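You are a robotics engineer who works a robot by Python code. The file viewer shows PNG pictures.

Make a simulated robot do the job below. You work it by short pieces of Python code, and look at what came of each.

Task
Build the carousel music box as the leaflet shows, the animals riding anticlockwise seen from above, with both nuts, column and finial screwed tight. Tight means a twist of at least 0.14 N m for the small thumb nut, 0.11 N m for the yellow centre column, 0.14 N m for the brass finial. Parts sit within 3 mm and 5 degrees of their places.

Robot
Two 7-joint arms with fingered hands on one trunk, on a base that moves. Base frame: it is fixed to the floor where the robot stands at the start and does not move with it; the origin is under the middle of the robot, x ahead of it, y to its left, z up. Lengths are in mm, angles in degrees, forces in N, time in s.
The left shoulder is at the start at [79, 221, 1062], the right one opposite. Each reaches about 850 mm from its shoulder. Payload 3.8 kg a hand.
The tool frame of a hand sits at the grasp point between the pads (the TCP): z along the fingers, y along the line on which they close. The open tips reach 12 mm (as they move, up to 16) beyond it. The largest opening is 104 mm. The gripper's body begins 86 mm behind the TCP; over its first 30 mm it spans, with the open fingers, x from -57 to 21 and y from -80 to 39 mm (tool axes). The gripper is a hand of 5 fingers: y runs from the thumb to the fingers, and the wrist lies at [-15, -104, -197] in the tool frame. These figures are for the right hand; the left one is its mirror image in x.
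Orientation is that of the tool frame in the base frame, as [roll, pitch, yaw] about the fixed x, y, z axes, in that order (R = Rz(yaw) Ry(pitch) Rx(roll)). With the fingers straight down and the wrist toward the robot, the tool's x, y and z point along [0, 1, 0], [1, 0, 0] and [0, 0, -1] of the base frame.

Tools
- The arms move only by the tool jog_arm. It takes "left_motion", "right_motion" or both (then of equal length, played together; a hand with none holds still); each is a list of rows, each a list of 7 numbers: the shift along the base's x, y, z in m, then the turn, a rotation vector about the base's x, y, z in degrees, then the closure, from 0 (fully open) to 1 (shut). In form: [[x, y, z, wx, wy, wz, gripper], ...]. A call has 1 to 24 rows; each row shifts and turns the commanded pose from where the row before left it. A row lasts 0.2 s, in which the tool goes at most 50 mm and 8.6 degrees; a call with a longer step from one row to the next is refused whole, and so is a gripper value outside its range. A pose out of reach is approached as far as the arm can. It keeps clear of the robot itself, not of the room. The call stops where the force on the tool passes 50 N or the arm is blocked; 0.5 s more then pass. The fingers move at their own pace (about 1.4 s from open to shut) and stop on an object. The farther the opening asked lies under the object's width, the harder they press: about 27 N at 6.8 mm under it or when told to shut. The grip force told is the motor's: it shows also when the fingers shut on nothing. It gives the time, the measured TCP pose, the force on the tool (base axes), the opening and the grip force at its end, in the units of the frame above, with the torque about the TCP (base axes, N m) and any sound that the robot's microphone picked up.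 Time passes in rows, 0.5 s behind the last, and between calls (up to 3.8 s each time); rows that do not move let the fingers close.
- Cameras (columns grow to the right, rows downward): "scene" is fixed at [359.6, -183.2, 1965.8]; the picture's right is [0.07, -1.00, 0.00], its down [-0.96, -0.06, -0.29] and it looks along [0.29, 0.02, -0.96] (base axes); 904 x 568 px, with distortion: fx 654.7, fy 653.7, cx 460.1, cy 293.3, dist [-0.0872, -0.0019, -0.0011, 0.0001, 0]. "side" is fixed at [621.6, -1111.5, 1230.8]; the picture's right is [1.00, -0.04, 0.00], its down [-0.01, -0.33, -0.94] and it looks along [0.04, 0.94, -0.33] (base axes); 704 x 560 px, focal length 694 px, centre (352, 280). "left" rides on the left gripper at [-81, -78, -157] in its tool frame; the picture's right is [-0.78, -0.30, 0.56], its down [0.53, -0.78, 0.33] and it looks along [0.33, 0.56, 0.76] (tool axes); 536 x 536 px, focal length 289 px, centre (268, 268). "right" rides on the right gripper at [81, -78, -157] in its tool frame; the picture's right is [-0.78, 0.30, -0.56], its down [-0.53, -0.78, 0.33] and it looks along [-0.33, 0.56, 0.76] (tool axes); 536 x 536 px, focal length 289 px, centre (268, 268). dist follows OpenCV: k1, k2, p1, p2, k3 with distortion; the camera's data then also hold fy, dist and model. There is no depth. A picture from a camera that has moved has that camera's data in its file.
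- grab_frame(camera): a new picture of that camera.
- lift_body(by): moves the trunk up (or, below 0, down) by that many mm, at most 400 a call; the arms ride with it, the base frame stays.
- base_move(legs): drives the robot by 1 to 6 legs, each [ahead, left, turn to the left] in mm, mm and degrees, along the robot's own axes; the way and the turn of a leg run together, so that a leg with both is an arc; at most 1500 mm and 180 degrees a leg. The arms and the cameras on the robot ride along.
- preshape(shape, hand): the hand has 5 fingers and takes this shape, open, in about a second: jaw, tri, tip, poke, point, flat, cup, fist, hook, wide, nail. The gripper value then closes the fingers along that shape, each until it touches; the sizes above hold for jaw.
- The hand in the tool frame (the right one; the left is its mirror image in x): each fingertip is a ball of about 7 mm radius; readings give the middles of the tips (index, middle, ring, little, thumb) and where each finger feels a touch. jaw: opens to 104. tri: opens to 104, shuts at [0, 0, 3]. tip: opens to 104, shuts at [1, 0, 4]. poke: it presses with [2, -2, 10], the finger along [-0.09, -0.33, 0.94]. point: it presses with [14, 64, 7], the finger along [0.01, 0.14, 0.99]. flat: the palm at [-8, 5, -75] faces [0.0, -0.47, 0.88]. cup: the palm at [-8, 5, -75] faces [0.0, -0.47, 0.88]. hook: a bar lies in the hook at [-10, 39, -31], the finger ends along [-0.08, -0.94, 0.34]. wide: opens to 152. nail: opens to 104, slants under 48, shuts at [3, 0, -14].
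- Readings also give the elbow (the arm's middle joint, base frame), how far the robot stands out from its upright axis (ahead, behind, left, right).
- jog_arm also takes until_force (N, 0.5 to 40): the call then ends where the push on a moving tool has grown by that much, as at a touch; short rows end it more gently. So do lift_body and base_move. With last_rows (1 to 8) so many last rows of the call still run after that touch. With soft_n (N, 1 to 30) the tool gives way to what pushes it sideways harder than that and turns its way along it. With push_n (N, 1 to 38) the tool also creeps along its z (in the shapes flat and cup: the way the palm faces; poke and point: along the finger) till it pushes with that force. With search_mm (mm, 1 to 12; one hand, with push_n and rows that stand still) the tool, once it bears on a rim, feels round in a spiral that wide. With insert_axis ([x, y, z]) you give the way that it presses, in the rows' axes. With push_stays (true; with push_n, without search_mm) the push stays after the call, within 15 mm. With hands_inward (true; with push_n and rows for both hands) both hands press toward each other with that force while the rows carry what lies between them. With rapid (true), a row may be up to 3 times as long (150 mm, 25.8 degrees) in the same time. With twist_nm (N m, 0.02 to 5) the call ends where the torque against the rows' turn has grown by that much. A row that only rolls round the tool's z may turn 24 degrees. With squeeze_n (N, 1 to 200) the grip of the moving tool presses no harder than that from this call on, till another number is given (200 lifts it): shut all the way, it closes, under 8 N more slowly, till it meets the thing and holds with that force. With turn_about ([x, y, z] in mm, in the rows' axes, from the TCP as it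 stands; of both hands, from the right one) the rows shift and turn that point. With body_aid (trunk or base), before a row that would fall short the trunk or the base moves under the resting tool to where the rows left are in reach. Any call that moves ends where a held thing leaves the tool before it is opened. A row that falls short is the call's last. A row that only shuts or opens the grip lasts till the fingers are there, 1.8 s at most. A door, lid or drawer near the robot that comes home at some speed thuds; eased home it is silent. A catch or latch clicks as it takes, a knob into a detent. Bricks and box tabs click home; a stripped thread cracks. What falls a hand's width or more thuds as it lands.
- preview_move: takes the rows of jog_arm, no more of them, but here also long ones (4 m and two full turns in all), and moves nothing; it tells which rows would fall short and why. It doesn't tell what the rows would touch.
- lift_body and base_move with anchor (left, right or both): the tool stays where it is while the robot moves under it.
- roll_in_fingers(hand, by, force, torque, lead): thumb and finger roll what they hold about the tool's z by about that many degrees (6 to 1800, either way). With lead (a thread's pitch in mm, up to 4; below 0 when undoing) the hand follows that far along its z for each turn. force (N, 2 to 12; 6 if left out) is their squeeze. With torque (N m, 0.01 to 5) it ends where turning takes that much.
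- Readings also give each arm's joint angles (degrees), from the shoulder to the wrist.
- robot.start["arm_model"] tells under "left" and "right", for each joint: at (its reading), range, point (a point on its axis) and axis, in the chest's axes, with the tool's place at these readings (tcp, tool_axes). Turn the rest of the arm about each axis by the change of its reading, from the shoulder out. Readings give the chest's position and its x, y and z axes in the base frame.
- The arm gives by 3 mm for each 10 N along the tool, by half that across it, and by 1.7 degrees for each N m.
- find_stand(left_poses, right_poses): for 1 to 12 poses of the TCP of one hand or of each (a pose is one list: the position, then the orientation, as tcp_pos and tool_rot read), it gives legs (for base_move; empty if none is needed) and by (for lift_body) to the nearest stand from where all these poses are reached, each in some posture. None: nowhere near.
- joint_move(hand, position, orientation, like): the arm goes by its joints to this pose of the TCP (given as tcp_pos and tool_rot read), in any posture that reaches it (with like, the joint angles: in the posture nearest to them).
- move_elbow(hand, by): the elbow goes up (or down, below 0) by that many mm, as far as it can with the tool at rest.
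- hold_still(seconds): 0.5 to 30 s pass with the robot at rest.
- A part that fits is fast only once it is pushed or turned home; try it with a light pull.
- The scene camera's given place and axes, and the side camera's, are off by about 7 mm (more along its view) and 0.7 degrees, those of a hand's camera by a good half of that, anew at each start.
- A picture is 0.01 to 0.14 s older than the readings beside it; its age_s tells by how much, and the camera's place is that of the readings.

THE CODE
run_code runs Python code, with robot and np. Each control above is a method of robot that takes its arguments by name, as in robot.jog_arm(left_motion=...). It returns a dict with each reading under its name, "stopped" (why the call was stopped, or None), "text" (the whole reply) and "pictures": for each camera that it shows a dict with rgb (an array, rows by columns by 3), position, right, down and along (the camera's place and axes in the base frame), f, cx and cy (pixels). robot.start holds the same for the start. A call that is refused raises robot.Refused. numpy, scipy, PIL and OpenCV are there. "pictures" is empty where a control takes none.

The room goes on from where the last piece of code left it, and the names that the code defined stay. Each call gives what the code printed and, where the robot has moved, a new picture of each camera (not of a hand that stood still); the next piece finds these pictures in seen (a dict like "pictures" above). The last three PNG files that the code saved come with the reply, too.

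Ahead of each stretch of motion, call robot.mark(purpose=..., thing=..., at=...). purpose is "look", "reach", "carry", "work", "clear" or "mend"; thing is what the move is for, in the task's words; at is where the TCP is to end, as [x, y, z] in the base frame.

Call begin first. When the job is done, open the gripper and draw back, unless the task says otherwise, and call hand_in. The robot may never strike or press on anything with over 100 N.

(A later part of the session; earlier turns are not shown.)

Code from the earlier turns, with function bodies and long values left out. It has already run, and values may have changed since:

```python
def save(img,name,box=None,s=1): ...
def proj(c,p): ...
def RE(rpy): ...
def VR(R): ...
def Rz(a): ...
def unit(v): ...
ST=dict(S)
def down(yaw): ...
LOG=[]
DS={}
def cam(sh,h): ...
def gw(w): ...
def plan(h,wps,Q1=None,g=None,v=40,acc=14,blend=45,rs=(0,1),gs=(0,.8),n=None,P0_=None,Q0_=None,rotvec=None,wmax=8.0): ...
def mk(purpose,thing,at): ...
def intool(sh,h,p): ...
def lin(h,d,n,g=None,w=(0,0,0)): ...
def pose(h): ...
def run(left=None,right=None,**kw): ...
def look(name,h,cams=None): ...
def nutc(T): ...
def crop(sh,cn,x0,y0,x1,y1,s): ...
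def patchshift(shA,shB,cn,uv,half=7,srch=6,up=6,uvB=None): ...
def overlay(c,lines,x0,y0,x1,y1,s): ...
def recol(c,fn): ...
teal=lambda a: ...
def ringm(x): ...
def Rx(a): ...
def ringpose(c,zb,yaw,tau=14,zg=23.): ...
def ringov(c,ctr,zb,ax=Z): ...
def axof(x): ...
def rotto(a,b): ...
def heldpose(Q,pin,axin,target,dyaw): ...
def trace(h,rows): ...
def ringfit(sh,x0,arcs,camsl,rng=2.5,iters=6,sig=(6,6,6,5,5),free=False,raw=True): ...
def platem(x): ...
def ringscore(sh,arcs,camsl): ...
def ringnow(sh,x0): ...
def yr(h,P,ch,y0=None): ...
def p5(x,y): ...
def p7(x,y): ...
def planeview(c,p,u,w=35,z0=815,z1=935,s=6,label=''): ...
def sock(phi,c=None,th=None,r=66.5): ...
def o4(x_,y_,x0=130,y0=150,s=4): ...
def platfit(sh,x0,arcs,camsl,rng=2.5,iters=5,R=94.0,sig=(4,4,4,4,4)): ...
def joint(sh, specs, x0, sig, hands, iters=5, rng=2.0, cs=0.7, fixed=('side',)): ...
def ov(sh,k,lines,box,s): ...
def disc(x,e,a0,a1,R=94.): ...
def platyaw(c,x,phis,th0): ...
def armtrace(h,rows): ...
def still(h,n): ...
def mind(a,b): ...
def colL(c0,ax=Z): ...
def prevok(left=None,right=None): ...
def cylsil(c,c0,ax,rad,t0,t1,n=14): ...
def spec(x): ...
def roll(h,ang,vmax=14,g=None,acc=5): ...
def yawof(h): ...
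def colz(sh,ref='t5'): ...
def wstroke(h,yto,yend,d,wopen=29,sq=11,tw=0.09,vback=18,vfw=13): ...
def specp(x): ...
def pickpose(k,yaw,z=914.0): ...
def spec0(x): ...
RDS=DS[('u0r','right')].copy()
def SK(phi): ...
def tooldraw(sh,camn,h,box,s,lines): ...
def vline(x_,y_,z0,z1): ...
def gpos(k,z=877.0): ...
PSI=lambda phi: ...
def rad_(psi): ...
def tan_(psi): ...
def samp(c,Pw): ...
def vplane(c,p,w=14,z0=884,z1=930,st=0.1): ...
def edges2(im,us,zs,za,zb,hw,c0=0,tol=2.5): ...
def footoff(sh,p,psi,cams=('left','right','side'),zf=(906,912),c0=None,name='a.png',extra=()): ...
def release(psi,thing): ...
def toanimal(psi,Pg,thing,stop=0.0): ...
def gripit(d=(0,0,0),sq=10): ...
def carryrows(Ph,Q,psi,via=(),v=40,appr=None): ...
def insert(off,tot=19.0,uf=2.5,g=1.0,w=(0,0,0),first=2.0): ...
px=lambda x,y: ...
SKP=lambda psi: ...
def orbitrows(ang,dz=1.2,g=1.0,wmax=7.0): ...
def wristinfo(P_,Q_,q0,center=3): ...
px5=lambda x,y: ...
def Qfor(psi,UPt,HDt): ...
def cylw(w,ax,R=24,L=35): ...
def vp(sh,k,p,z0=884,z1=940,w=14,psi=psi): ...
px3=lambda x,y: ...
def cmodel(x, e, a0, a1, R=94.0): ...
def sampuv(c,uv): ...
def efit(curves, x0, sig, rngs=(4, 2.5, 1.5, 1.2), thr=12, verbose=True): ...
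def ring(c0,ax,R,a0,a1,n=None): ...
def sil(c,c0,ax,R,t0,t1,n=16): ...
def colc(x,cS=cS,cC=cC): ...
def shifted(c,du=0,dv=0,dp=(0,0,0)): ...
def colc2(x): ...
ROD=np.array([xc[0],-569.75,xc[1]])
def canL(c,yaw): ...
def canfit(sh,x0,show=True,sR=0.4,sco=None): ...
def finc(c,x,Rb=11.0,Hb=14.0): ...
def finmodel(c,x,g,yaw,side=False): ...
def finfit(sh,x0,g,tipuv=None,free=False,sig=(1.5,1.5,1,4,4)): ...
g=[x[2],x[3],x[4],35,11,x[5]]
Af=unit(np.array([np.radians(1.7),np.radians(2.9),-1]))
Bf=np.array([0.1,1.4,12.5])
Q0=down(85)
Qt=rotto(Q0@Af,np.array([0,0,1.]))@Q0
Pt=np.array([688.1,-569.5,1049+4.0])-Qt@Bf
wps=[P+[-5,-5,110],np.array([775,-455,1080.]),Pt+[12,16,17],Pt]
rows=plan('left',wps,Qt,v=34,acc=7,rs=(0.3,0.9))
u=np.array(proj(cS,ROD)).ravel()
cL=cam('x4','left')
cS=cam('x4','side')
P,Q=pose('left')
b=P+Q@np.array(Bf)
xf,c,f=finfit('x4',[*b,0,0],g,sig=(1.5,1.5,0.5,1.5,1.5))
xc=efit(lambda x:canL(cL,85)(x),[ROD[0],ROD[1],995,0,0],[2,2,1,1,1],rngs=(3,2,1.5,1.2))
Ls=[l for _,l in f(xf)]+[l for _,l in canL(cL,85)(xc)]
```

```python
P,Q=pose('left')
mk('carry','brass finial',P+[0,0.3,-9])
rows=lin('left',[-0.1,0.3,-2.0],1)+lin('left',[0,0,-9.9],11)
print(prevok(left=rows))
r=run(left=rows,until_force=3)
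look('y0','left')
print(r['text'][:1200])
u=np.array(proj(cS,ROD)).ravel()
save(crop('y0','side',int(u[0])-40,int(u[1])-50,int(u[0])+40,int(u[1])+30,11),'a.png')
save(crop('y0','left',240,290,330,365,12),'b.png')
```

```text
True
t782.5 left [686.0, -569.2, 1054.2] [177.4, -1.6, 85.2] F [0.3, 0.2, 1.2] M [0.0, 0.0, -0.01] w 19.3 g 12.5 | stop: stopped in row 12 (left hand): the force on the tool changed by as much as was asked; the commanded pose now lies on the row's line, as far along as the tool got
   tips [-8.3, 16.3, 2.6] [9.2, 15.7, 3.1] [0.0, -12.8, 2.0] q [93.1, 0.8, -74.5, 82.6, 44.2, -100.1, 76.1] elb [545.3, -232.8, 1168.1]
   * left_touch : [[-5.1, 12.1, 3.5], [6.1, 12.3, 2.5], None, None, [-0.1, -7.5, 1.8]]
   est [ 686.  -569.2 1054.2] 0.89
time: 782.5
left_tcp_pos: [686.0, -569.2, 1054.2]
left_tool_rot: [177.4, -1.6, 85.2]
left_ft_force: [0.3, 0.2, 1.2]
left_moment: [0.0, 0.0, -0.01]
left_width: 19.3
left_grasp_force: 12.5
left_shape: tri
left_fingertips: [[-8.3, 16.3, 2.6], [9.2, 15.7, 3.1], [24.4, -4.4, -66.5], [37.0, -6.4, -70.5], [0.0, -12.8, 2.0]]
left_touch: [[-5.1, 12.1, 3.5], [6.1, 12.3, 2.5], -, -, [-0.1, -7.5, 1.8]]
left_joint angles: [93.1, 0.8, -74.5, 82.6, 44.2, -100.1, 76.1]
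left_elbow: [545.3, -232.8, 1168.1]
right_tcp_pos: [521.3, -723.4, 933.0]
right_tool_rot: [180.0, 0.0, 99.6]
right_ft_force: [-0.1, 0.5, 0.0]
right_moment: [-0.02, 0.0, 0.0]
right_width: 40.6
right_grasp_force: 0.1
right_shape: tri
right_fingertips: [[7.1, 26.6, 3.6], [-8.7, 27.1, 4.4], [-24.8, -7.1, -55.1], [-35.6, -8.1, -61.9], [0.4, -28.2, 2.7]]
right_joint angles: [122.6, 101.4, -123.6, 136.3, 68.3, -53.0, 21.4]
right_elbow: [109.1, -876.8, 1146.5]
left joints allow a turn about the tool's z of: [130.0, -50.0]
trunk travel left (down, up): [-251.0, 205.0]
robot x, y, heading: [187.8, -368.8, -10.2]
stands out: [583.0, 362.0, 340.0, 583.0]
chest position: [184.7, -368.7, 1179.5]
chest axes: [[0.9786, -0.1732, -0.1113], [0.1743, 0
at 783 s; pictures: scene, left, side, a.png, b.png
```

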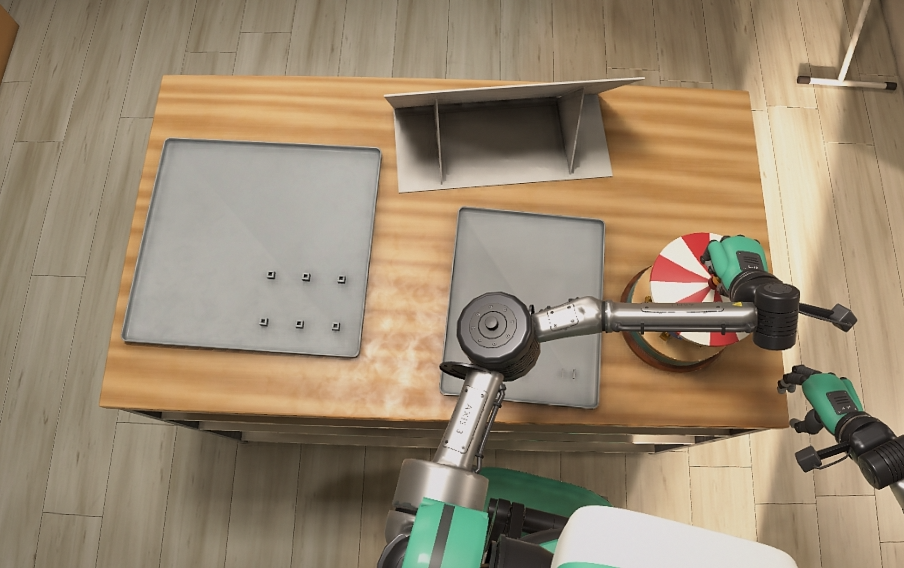

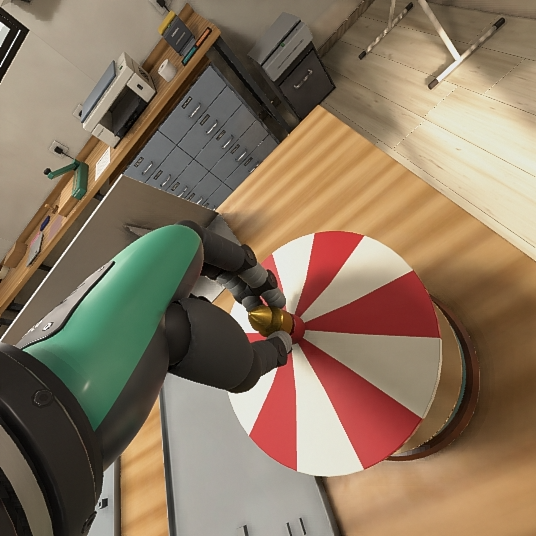

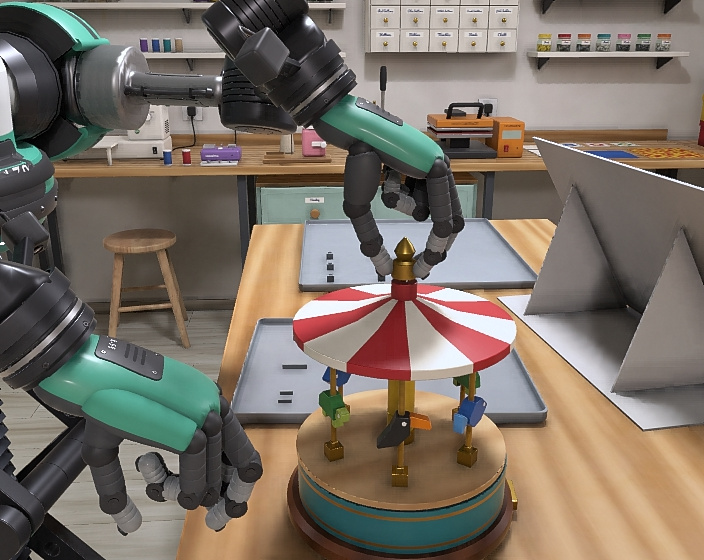

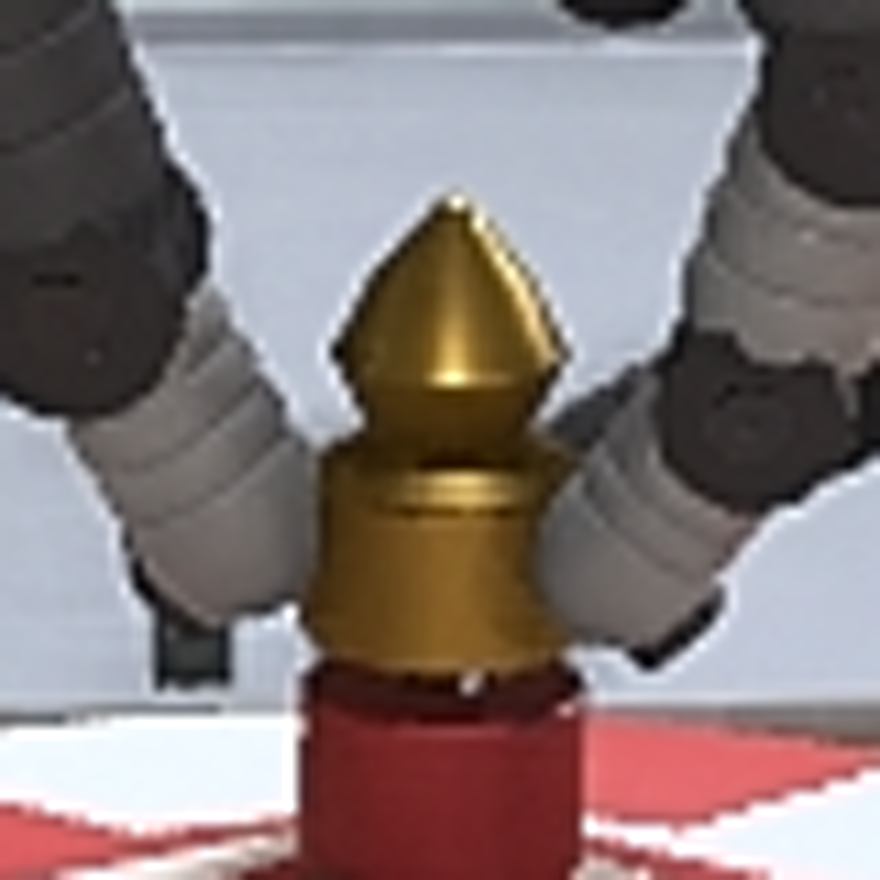

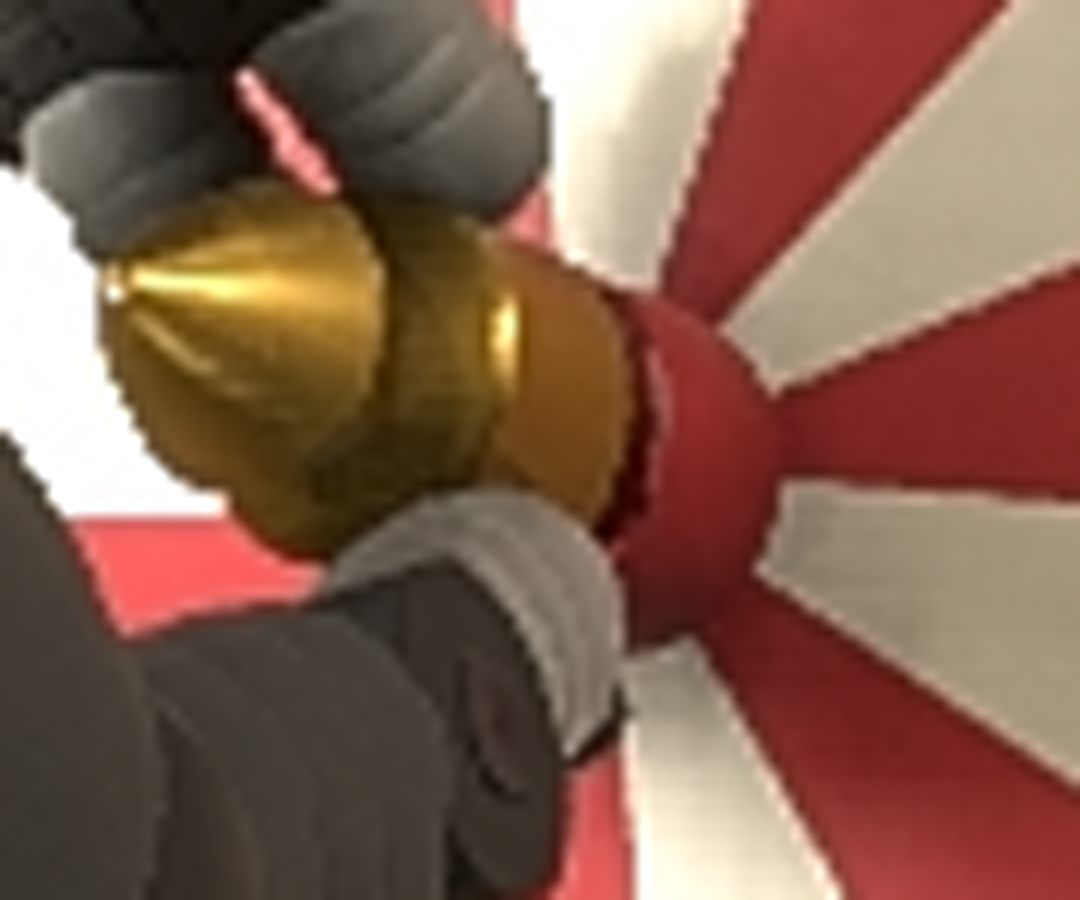

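```python
cL=cam('y0','left'); cS=cam('y0','side'); sampuv(cL,np.zeros((1,2))); sampuv(cS,np.zeros((1,2)))
P,Q=pose('left'); b=P+Q@np.array(Bf); print(P,'pred bottom',b)
xf,c,f=finfit('y0',[b[0],b[1],b[2]+1,0,0],g,sig=(1.5,1.5,1.5,2.5,2.5)); print('finial',np.round(xf,2))
xc=efit(lambda x:canL(cL,85)(x)[:4],[ROD[0],ROD[1],995,0,0],[2,2,1,1,1],rngs=(3,2,1.5,1.2)); print('canopy',np.round(xc,2), np.array(xc[:3])+axof(xc)*54)
Ls=[l for _,l in f(xf)]+[l for _,l in canL(cL,85)(xc)]
save(overlay(cL,Ls,240,290,330,365,12),'a.png')
print(intool('left',np.array(xf[:3])) if False else Q.T@(np.array(xf[:3])-P), Q.T@axof(xf))
# side: vertical shift of finial
for fn,kw,r in LOG:
    if fn=='jog_arm' and kw.get('twist_nm'): print(r['time'],[k for k in kw if k.endswith('motion')],kw.get('twist_nm'),kw.get('squeeze_n'),len(kw.get('right_motion') or kw.get('left_motion')),r.get('right_moment'),r.get('right_ft_force'),r.get('right_tool_rot'),r.get('right_width'),r.get('right_grasp_force'),bool(r['stopped']))
```

```text
[ 686.07 -569.98 1054.66] pred bottom [ 688.07 -569.7  1042.25]
15:-0.07/0.40 13:0.02/0.20 29:-0.01/0.30 | sd [0.66 0.51 1.11 0.89 0.87]
finial [ 688.65 -569.82 1042.83    0.03    0.38]
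30:0.01/0.20 15:-0.56/0.61 25:0.41/0.82 36:-0.01/0.19 | sd [0.05 0.08 0.13 0.18 0.21]
canopy [ 688.55 -569.    994.69   -1.01   -1.06] [ 687.59 -570.01 1048.68]
[ 0.05  2.02 11.94] [ 0.03  0.05 -1.  ]
218.3 ['right_motion'] 0.18 None 16 [0.03, 0.04, 0.12] [-4.9, 2.7, 0.1] [180.0, -0.3, 148.5] 12.6 22.4 False
227.8 ['right_motion'] 0.19 None 14 [0.04, -0.02, 0.08] [2.9, -1.7, -0.4] [-179.8, 0.5, 148.6] 14.3 22.0 False
231.8 ['right_motion'] 0.11 None 10 [0.04, -0.02, 0.3] [3.3, -3.4, 0.4] [179.7, 0.6, 138.5] 14.3 21.9 True
359.8 ['right_motion'] 0.12 None 10 [-0.05, 0.0, 0.02] [-0.7, -5.3, -1.4] [179.9, -0.5, 143.7] 19.2 13.7 False
366.4 ['right_motion'] 0.12 None 10 [-0.01, 0.0, 0.04] [-0.2, -3.4, 0.6] [180.0, -0.5, 143.7] 18.8 8.0 False
371.9 ['right_motion'] 0.12 None 10 [-0.01, -0.02, -0.01] [-1.3, -0.9, -0.3] [179.9, -0.3, 143.7] 17.3 14.4 False
377.9 ['right_motion'] 0.12 None 10 [0.03, -0.01, 0.0] [0.8, 0.2, 0.6] [179.8, -0.6, 143.7] 16.6 13.3 False
383.9 ['right_motion'] 0.12 None 10 [-0.01, 0.02, 0.03] [0.5, -0.7, 1.7] [179.9, -0.6, 143.8] 15.6 7.0 False
391.0 ['right_motion'] 0.11 None 16 [0.0, -0.07, 0.0] [2.2, 0.9, 0.6] [180.0, -0.5, 143.6] 14.4 19.8 False
398.3 ['right_motion'] 0.11 None 16 [0.04, -0.01, 0.02] [-1.7, -0.2, 1.0] [179.8, -0.2, 143.8] 13.4 20.1 False
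404.5 ['right_motion'] 0.11 None 16 [0.02, 0.03, 0.1] [-3.6, -2.4, 0.4] [-179.9, -0.9, -178.2] 16.6 20.2 True
412.1 ['right_motion'] 0.12 22 19 [0.09, 0.06, 0.19] [-1.5, 4.3, -0.8] [179.9, -1.2, 144.1] 5.7 22.3 False
423.4 ['right_motion'] 0.13999999999999999 None 22 [0.04, 0.04, 0.16] [-0.7, -0.8, -0.1] [-179.8, -0.2, 167.2] 10.5 23.8 True
426.9 ['right_motion'] 0.06 None 10 [0.01, -0.03, -0.02] [-7.7, 1.5, 0.7] [-179.8, -0.3, 155.4] 11.3 24.1 False
437.3 ['right_motion'] 0.19 None 16 [0.04, 0.02, 0.15] [-4.0, -0.9, -0.2] [-179.6, -0.4, 147.5] 15.1 15.8 False
445.3 ['right_motion'] 0.2 None 16 [0.05, 0.01, 0.17] [-0.7, -0.3, -0.1] [-179.7, -0.3, 160.9] 11.6 18.8 True
447.6 ['right_motion'] 0.07 None 4 [0.01, -0.02, 0.05] [-4.3, 2.6, 0.3] [-179.9, -0.6, 151.8] 10.1 18.6 False
531.7 ['right_motion'] 0.1 None 13 [0.01, -0.03, 0.0] [-1.5, 2.3, 1.7] [179.9, -0.4, -0.4] 15.9 11.9 False
541.5 ['right_motion'] 0.09 None 18 [-0.02, 0.02, 0.04] [2.0, -0.6, 0.6] [-179.6, 0.4, 10.2] 15.9 11.3 False
551.0 ['right_motion'] 0.09 None 18 [0.0, -0.02, 0.03] [5.2, -0.4, -0.5] [180.0, -0.5, 10.6] 15.1 10.7 False
561.4 ['right_motion'] 0.09 None 18 [-0.02, -0.02, -0.01] [2.2, -1.5, -0.8] [179.9, 0.0, 9.4] 15.9 11.0 False
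571.3 ['right_motion'] 0.09 None 18 [-0.03, -0.03, 0.07] [2.0, -0.6, -0.3] [179.8, -0.1, 10.2] 15.6 11.0 False
581.0 ['right_motion'] 0.09 None 18 [0.0, -0.04, 0.01] [-0.6, -2.1, 0.5] [179.7, 0.2, 10.3] 16.0 10.6 False
590.6 ['right_motion'] 0.09 None 18 [0.01, -0.01, 0.0] [2.3, 0.8, -0.3] [180.0, -0.2, 10.1] 16.1 9.1 False
599.4 ['right_motion'] 0.08 None 20 [0.02, 0.01, 0.12] [0.2, 0.0, 0.7] [179.6, -0.1, 84.4] 12.7 10.9 True
601.2 ['right_motion'] 0.07 15 15 [-0.01, -0.02, 0.11] [-0.1, -0.7, 1.4] [179.6, -0.2, 82.4] 13.5 14.9 True
603.7 ['right_motion'] 0.14 None 5 [-0.03, -0.02, 0.07] [2.0, 0.1, -0.5] [179.5, -0.3, 72.5] 13.0 14.9 False
611.2 ['right_motion'] 0.24 None 7 [0.06, 0.02, 0.12] [-0.2, -1.1, -0.3] [179.6, -0.4, 76.3] 15.7 17.9 False
613.3 ['right_motion'] 0.13 None 4 [-0.05, -0.01, 0.2] [-6.8, -5.9, 2.0] [179.6, -0.1, 58.5] 14.0 17.6 False
at 783 s; pictures: a.png
```

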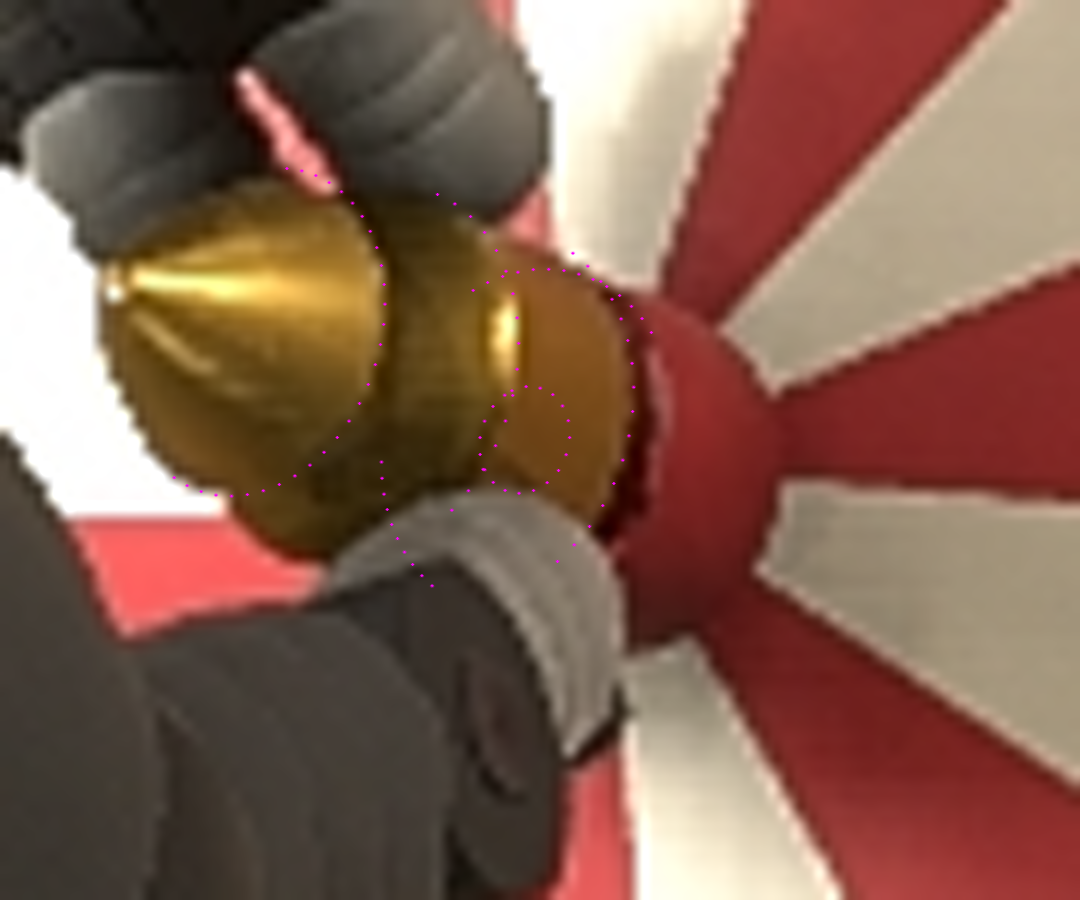

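```python
def arcrows(h,ang,rel,dz,g=1.0,wmax=8.2,prof=(3,6)):
    prof=list(prof); n=int(np.ceil((abs(ang)-2*sum(prof))/wmax)); mid=(abs(ang)-2*sum(prof))/n
    st=np.sign(ang)*np.array(prof+[mid]*n+prof[::-1]); rows=[]; rel=np.array([rel[0],rel[1],0.])
    for a in st:
        r2=Rz(a)@rel; d=r2-rel; rel=r2
        rows.append([float(d[0]/1000),float(d[1]/1000),float(dz*a/ang/1000),0,0,float(a),g])
    return rows
rows=arcrows('left',-118,(-2.1,-0.2),-0.6)
print(len(rows)); ok=prevok(left=rows); print(ok, trace('left',rows)[-1][0])
if ok:
    mk('work','brass finial',trace('left',rows)[-1][0])
    r=run(left=rows,twist_nm=0.1)
    look('y1','left')
    save(crop('y1','side',int(u[0])-40,int(u[1])-50,int(u[0])+40,int(u[1])+30,11),'a.png')
    save(crop('y1','left',240,290,330,365,12),'b.png')
```

```text
17
True [ 688.98 -567.83 1054.06]
t786.2 left [688.5, -566.4, 1055.8] [176.7, -1.5, -32.8] F [2.4, 3.6, -0.1] M [0.04, 0.01, -0.02] w 18.2 g 12.1 | stop: None
   tips [-8.8, 15.2, 3.8] [9.0, 14.9, 2.9] [-1.1, -13.8, 2.3] q [89.4, -1.9, -57.0, 46.9, 98.1, -91.0, -64.8] elb [544.1, -242.3, 1158.0]
   * left_touch : [[-6.5, 10.6, 4.2], [5.7, 11.0, 2.3], None, None, [1.0, -8.1, 2.0]]
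   est [ 688.63 -566.78 1055.34] 0.77
at 786 s; pictures: scene, left, side, a.png, b.png
```

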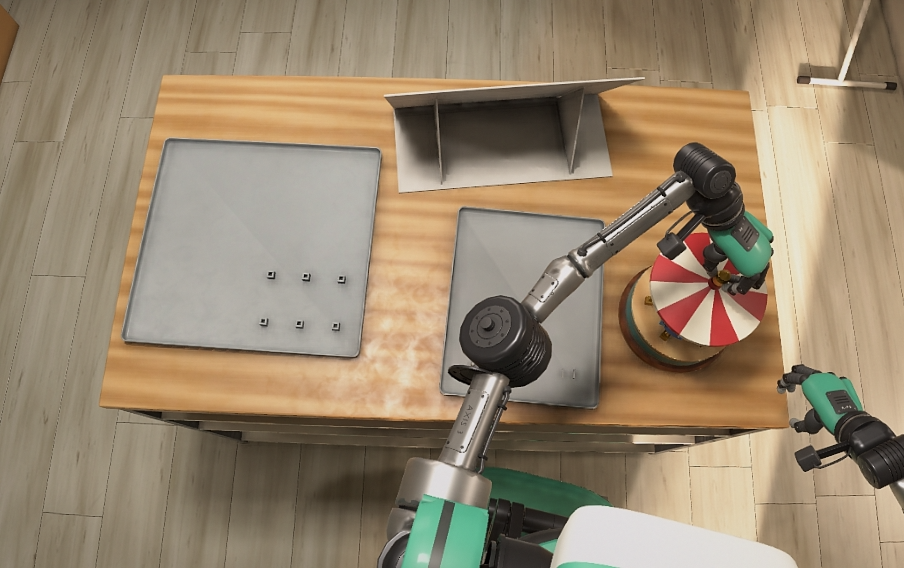

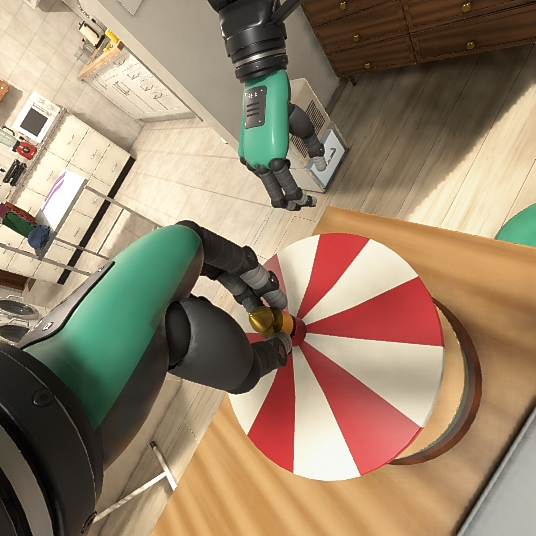

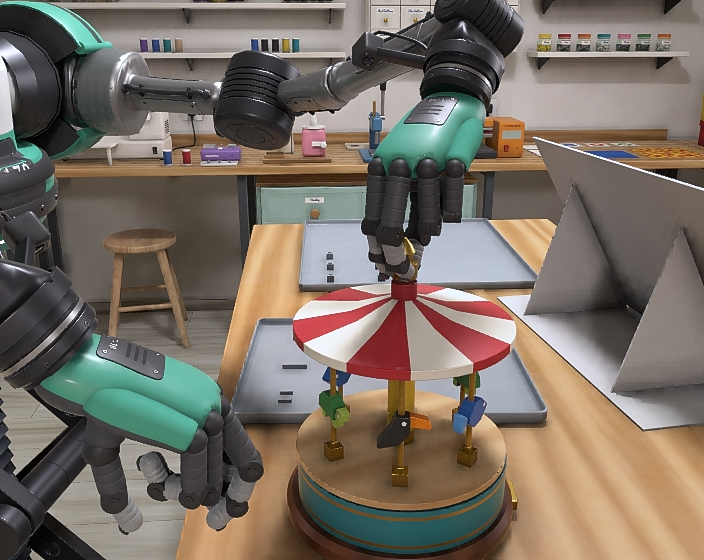

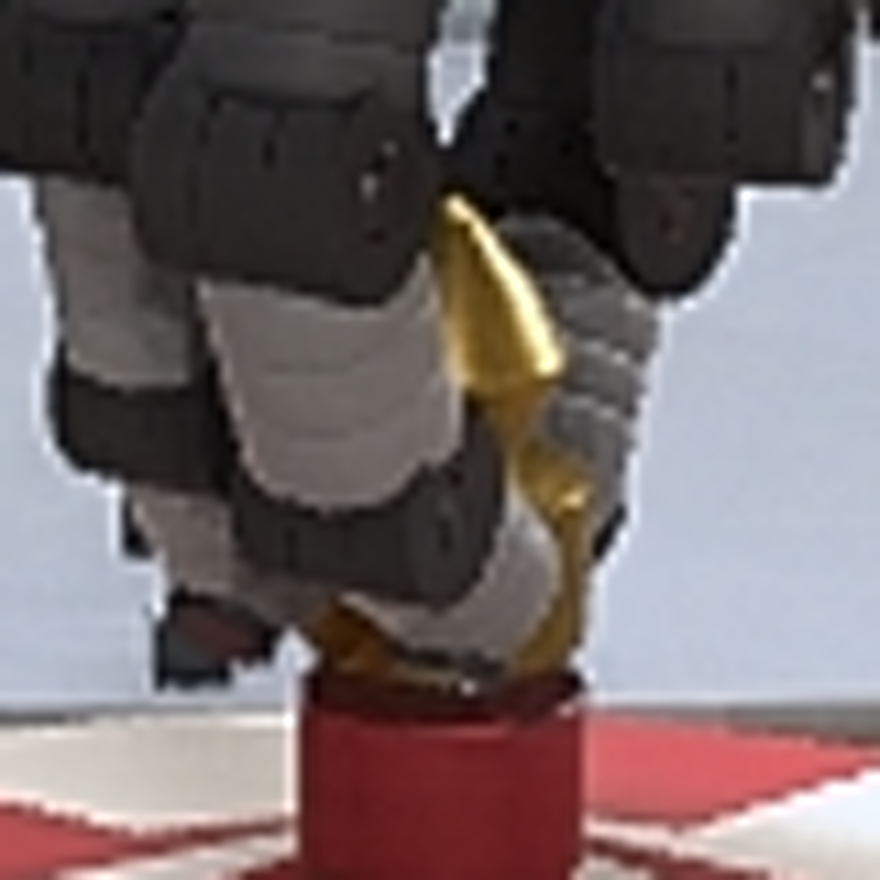

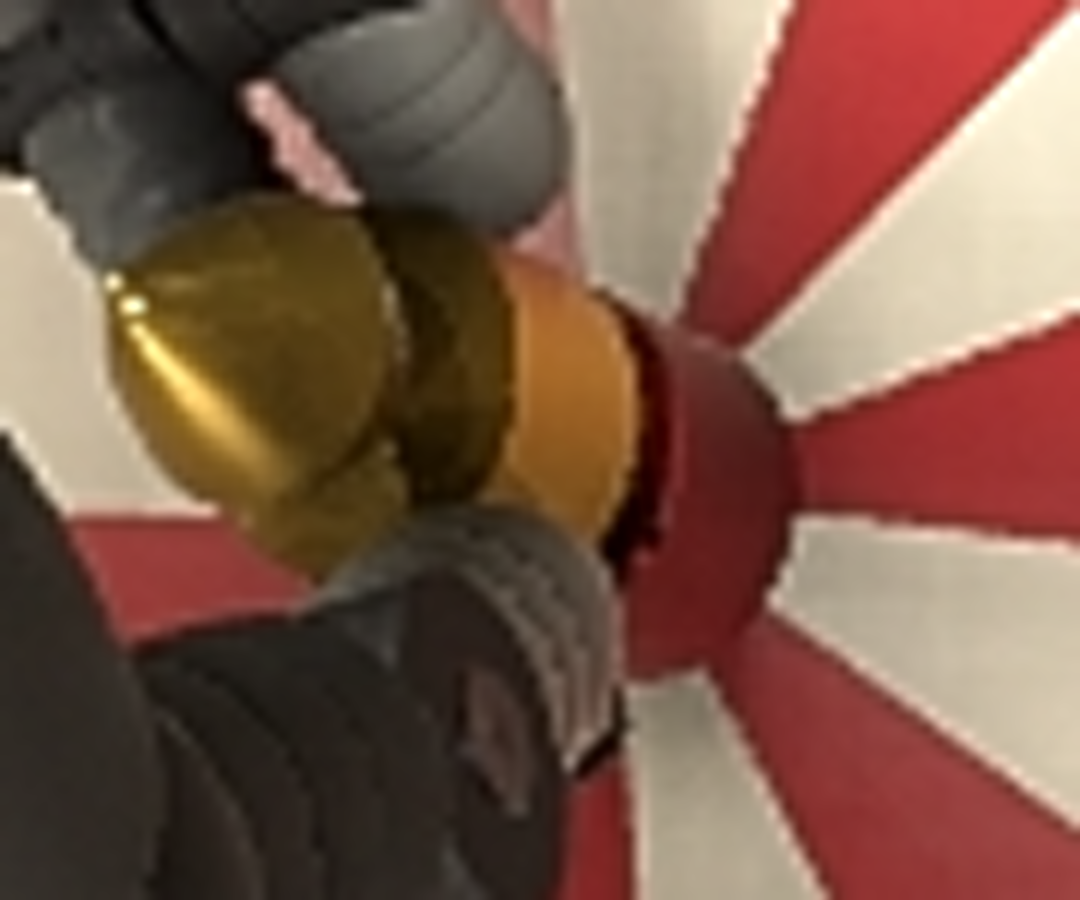

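```python
def finmeas(sh,zb,show=True):
    cL=cam(sh,'left'); sampuv(cL,np.zeros((1,2))); P,Q=pose('left')
    xf,c,f=finfit(sh,[ROD[0]+0.4,ROD[1]+0.3,zb,0,0],g,sig=(1.5,1.5,1.5,0.7,0.7))
    xc=efit(lambda x:canL(cL,yawof('left'))(x)[:4],[ROD[0],ROD[1],995,0,0],[2,2,1,1,1],rngs=(3,2,1.5,1.2))
    print('finial',np.round(xf,2),'canopy',np.round(xc,2))
    print('P',P,'finial in tool',np.round(Q.T@(np.array(xf[:3])-P),2),'rel',np.round(np.array(xf[:3])-P,2),'canopy rel',np.round(np.array(xc[:3])+axof(xc)*48-P,2))
    if show: save(overlay(cL,[l for _,l in f(xf)]+[l for _,l in canL(cL,yawof('left'))(xc)[:4]],240,290,330,365,12),'b.png')
    return xf,xc
xf,xc=finmeas('y1',1042.5)
print(patchshift('y0','y1','side',(406,240),half=3,srch=3,up=10))
print(patchshift('x4','y1','side',(404,292),half=7,srch=3,up=10), patchshift('x4','y1','side',(400,478),half=12,srch=3,up=10),patchshift('x4','y1','side',(510,495),half=12,srch=3,up=10))
```

```text
16:-0.18/0.25 15:0.28/0.31 29:0.03/0.36 | sd [0.32 0.95 1.54 0.53 0.91]
30:-0.01/0.09 14:0.15/0.20 26:0.01/0.70 36:0.00/0.11 | sd [0.05 0.05 0.1  0.11 0.15]
finial [ 688.16 -569.99 1041.24    0.19   -0.72] canopy [ 688.61 -568.36  995.17    0.2    -0.11]
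P [ 688.33 -567.17 1055.04] finial in tool [ 1.02  1.66 13.95] rel [ -0.17  -2.82 -13.8 ] canopy rel [  0.44  -1.28 -11.87]
(array([0. , 1.3]), np.float32(0.71108615))
(array([-0.2,  0.3]), np.float32(0.8268175)) (array([0., 0.]), np.float32(0.990523)) (array([0., 0.]), np.float32(0.9976429))
at 786 s; pictures: b.png
```

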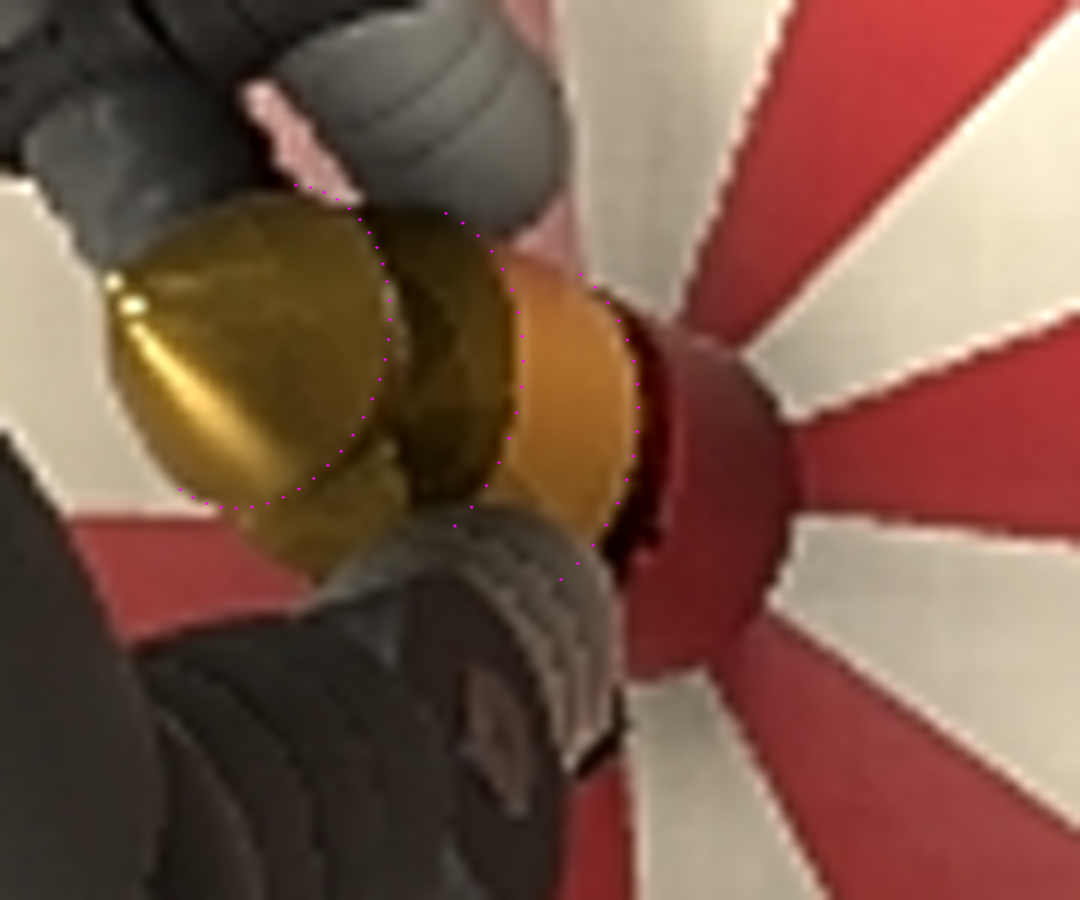

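```python
P,Q=pose('left'); y0=yawof('left')
Qc=Rz(-118)@RE([177.35,-1.7,85.2])   # commanded orientation
Ql=RE([180,0,np.degrees(np.arctan2(Qc[1,0],Qc[0,0]))+4]); w=VR(Ql@Qc.T); print(w,y0)
wo=gw(30); yto=124; back=yto-(y0+4)
rowsA=[[0,0,0,0,0,0,wo]]+lin('left',[-0.33,-1.65,-2.4],1,g=wo,w=w)+roll('left',back,18,g=wo,acc=7)+[[0,0,0,0,0,0,1.0]]*2
rowsB=roll('left',-160,13,g=1.0)
print(len(rowsA),len(rowsB)); ok=prevok(left=rowsA) and prevok(left=rowsA+rowsB); print(ok)
if ok:
    mk('work','brass finial',[688.6,-569.5,1051.7])
    r=run(left=rowsA,squeeze_n=10)
    look('y2','left')
    xf,xc=finmeas('y2',1042.5)
    save(crop('y2','side',int(u[0])-40,int(u[1])-50,int(u[0])+40,int(u[1])+30,11),'a.png')
```

```text
[3.15 0.1  4.04] -32.8
15 14
True
t791.7 left [688.1, -569.9, 1052.9] [179.7, 0.0, 124.0] F [-0.6, 0.1, 0.1] M [0.03, -0.02, -0.01] w 15.1 g 9.8 | stop: None
   tips [-9.0, 14.3, 4.6] [9.0, 15.2, 3.5] [-0.1, -14.8, 2.9] q [107.1, -12.5, -91.4, 59.1, 66.3, -107.1, 109.6] elb [518.2, -295.1, 1231.1]
   * left_mean force : [-0.34, -0.14, 0.19]
   * left_touch : [[-5.4, 10.2, 4.1], [6.0, 9.8, 3.8], None, None, [0.7, -8.8, 3.1]]
   est [ 688.08 -569.7  1052.85] 0.81
15:0.04/0.13 15:-0.02/0.32 30:0.01/0.25 | sd [0.23 0.65 1.08 0.51 0.42]
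30:0.01/0.11 15:-0.08/0.33 21:0.01/0.28 36:-0.00/0.18 | sd [0.07 0.06 0.11 0.13 0.2 ]
finial [ 688.51 -568.83 1042.73    0.78   -0.05] canopy [ 688.83 -568.38  995.17   -0.04   -0.35]
P [ 688.16 -569.61 1052.51] finial in tool [0.45 0.68 9.78] rel [ 0.35  0.78 -9.78] canopy rel [ 0.63  0.94 -9.34]
at 792 s; pictures: scene, left, side, b.png, a.png
```

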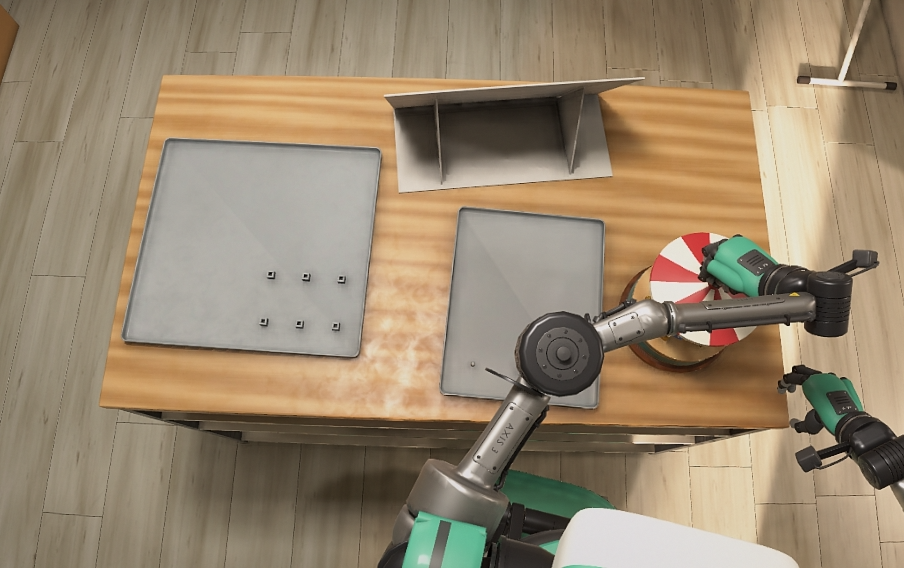

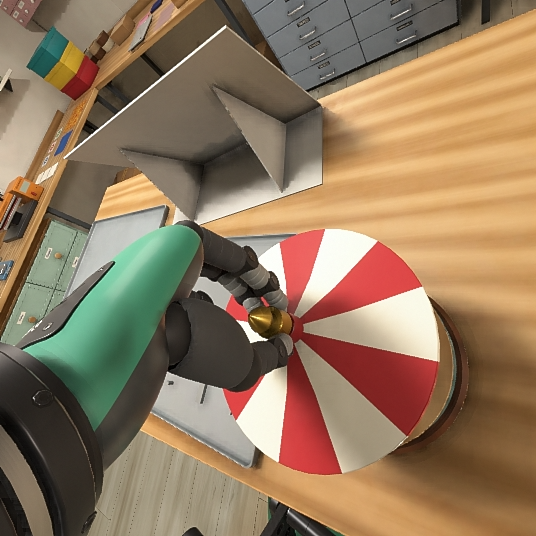

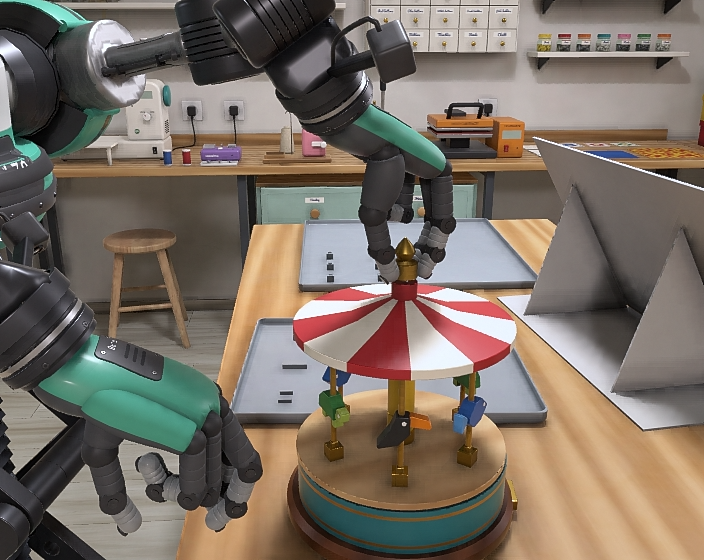

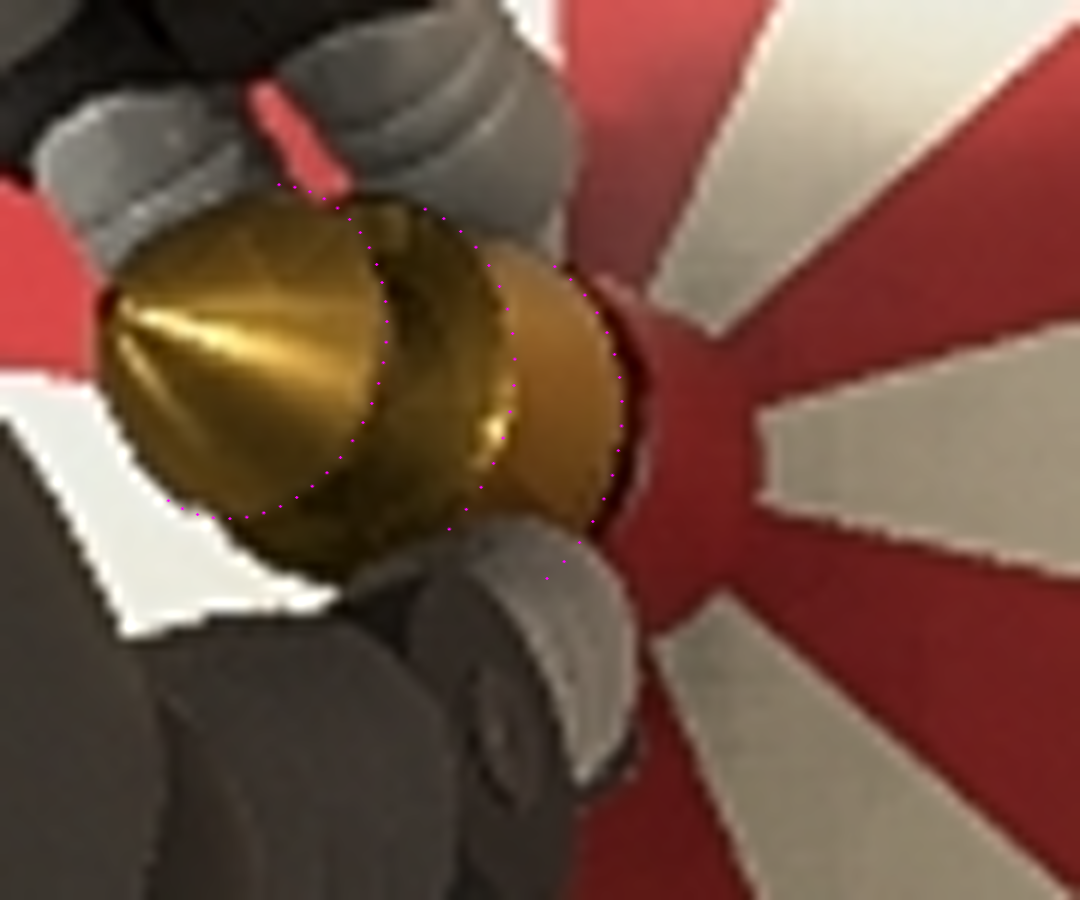

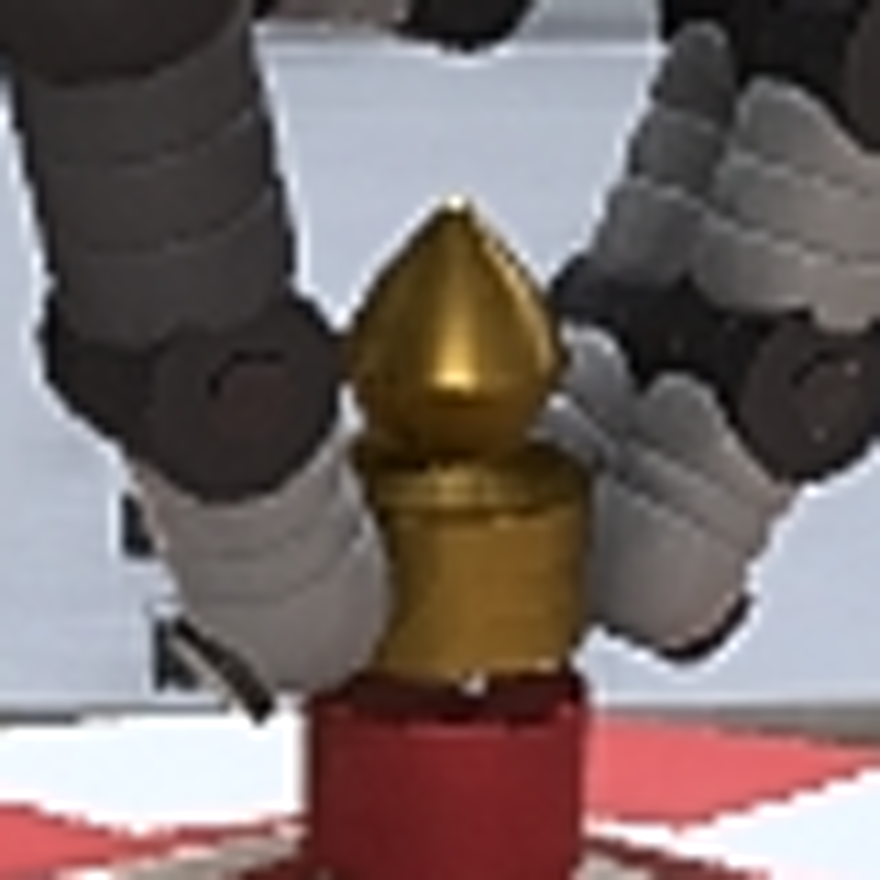

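```python
rowsB=roll('left',-160,13,g=1.0)
try:
    r=run(left=rowsB,twist_nm=0.1,soft_n=2)
    look('y3','left'); print(r['text'][:300])
    xf,xc=finmeas('y3',1042.0)
    save(crop('y3','side',int(u[0])-40,int(u[1])-50,int(u[0])+40,int(u[1])+30,11),'a.png')
except robot.Refused as e: print('refused',e)
```

```text
t795.0 left [688.9, -568.5, 1053.4] [179.9, -0.5, -36.2] F [1.1, 0.5, 1.1] M [-0.01, -0.01, 0.03] w 13.6 g 10.1 | stop: None
   tips [-9.1, 12.6, 4.8] [9.9, 13.4, 2.6] [0.4, -16.2, 3.7] q [94.6, -4.5, -66.7, 39.7, 106.0, -91.3, -69.9] elb [540.3, -258.5, 1187.0]
   * left_touch : [[-5.9, 8.6, 4.2], [5.7, 9.5, 3.4], None, None, [1.3, -11.4, 2.9]]
   est [ 688.9 -568.5 1053.4] 0.89
time: 795.0
left_tcp_pos: [688.9, -568.5, 1053.4]
left_tool_rot: [179.9, -0.5, -36.2]
left_ft_force: [1.1, 0.5, 1.1]
left_moment: [-0.01, -0.01, 0.03]
left_width: 13.6
left_grasp_force: 10.1
left_shape: tri
left_fingertips: [[-9.1, 12.6, 4.8], [9.9, 13.4, 2.6], [24.4, -5.6, -65.6], [36.9, -6.1, -69.
16:-0.14/0.23 14:0.34/0.39 30:-0.12/0.30 | sd [0.23 1.19 1.93 0.52 0.6 ]
30:-0.00/0.10 15:-0.03/0.13 24:0.08/0.52 36:0.01/0.12 | sd [0.05 0.05 0.11 0.12 0.2 ]
finial [ 688.65 -570.28 1039.84    0.19   -0.33] canopy [ 688.95 -568.44  994.72   -0.      0.43]
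P [ 687.51 -568.6  1052.  ] finial in tool [ 1.81  0.66 12.18] rel [  1.14  -1.68 -12.16] canopy rel [ 1.44  0.52 -9.28]
at 795 s; pictures: scene, left, side, b.png, a.png
```

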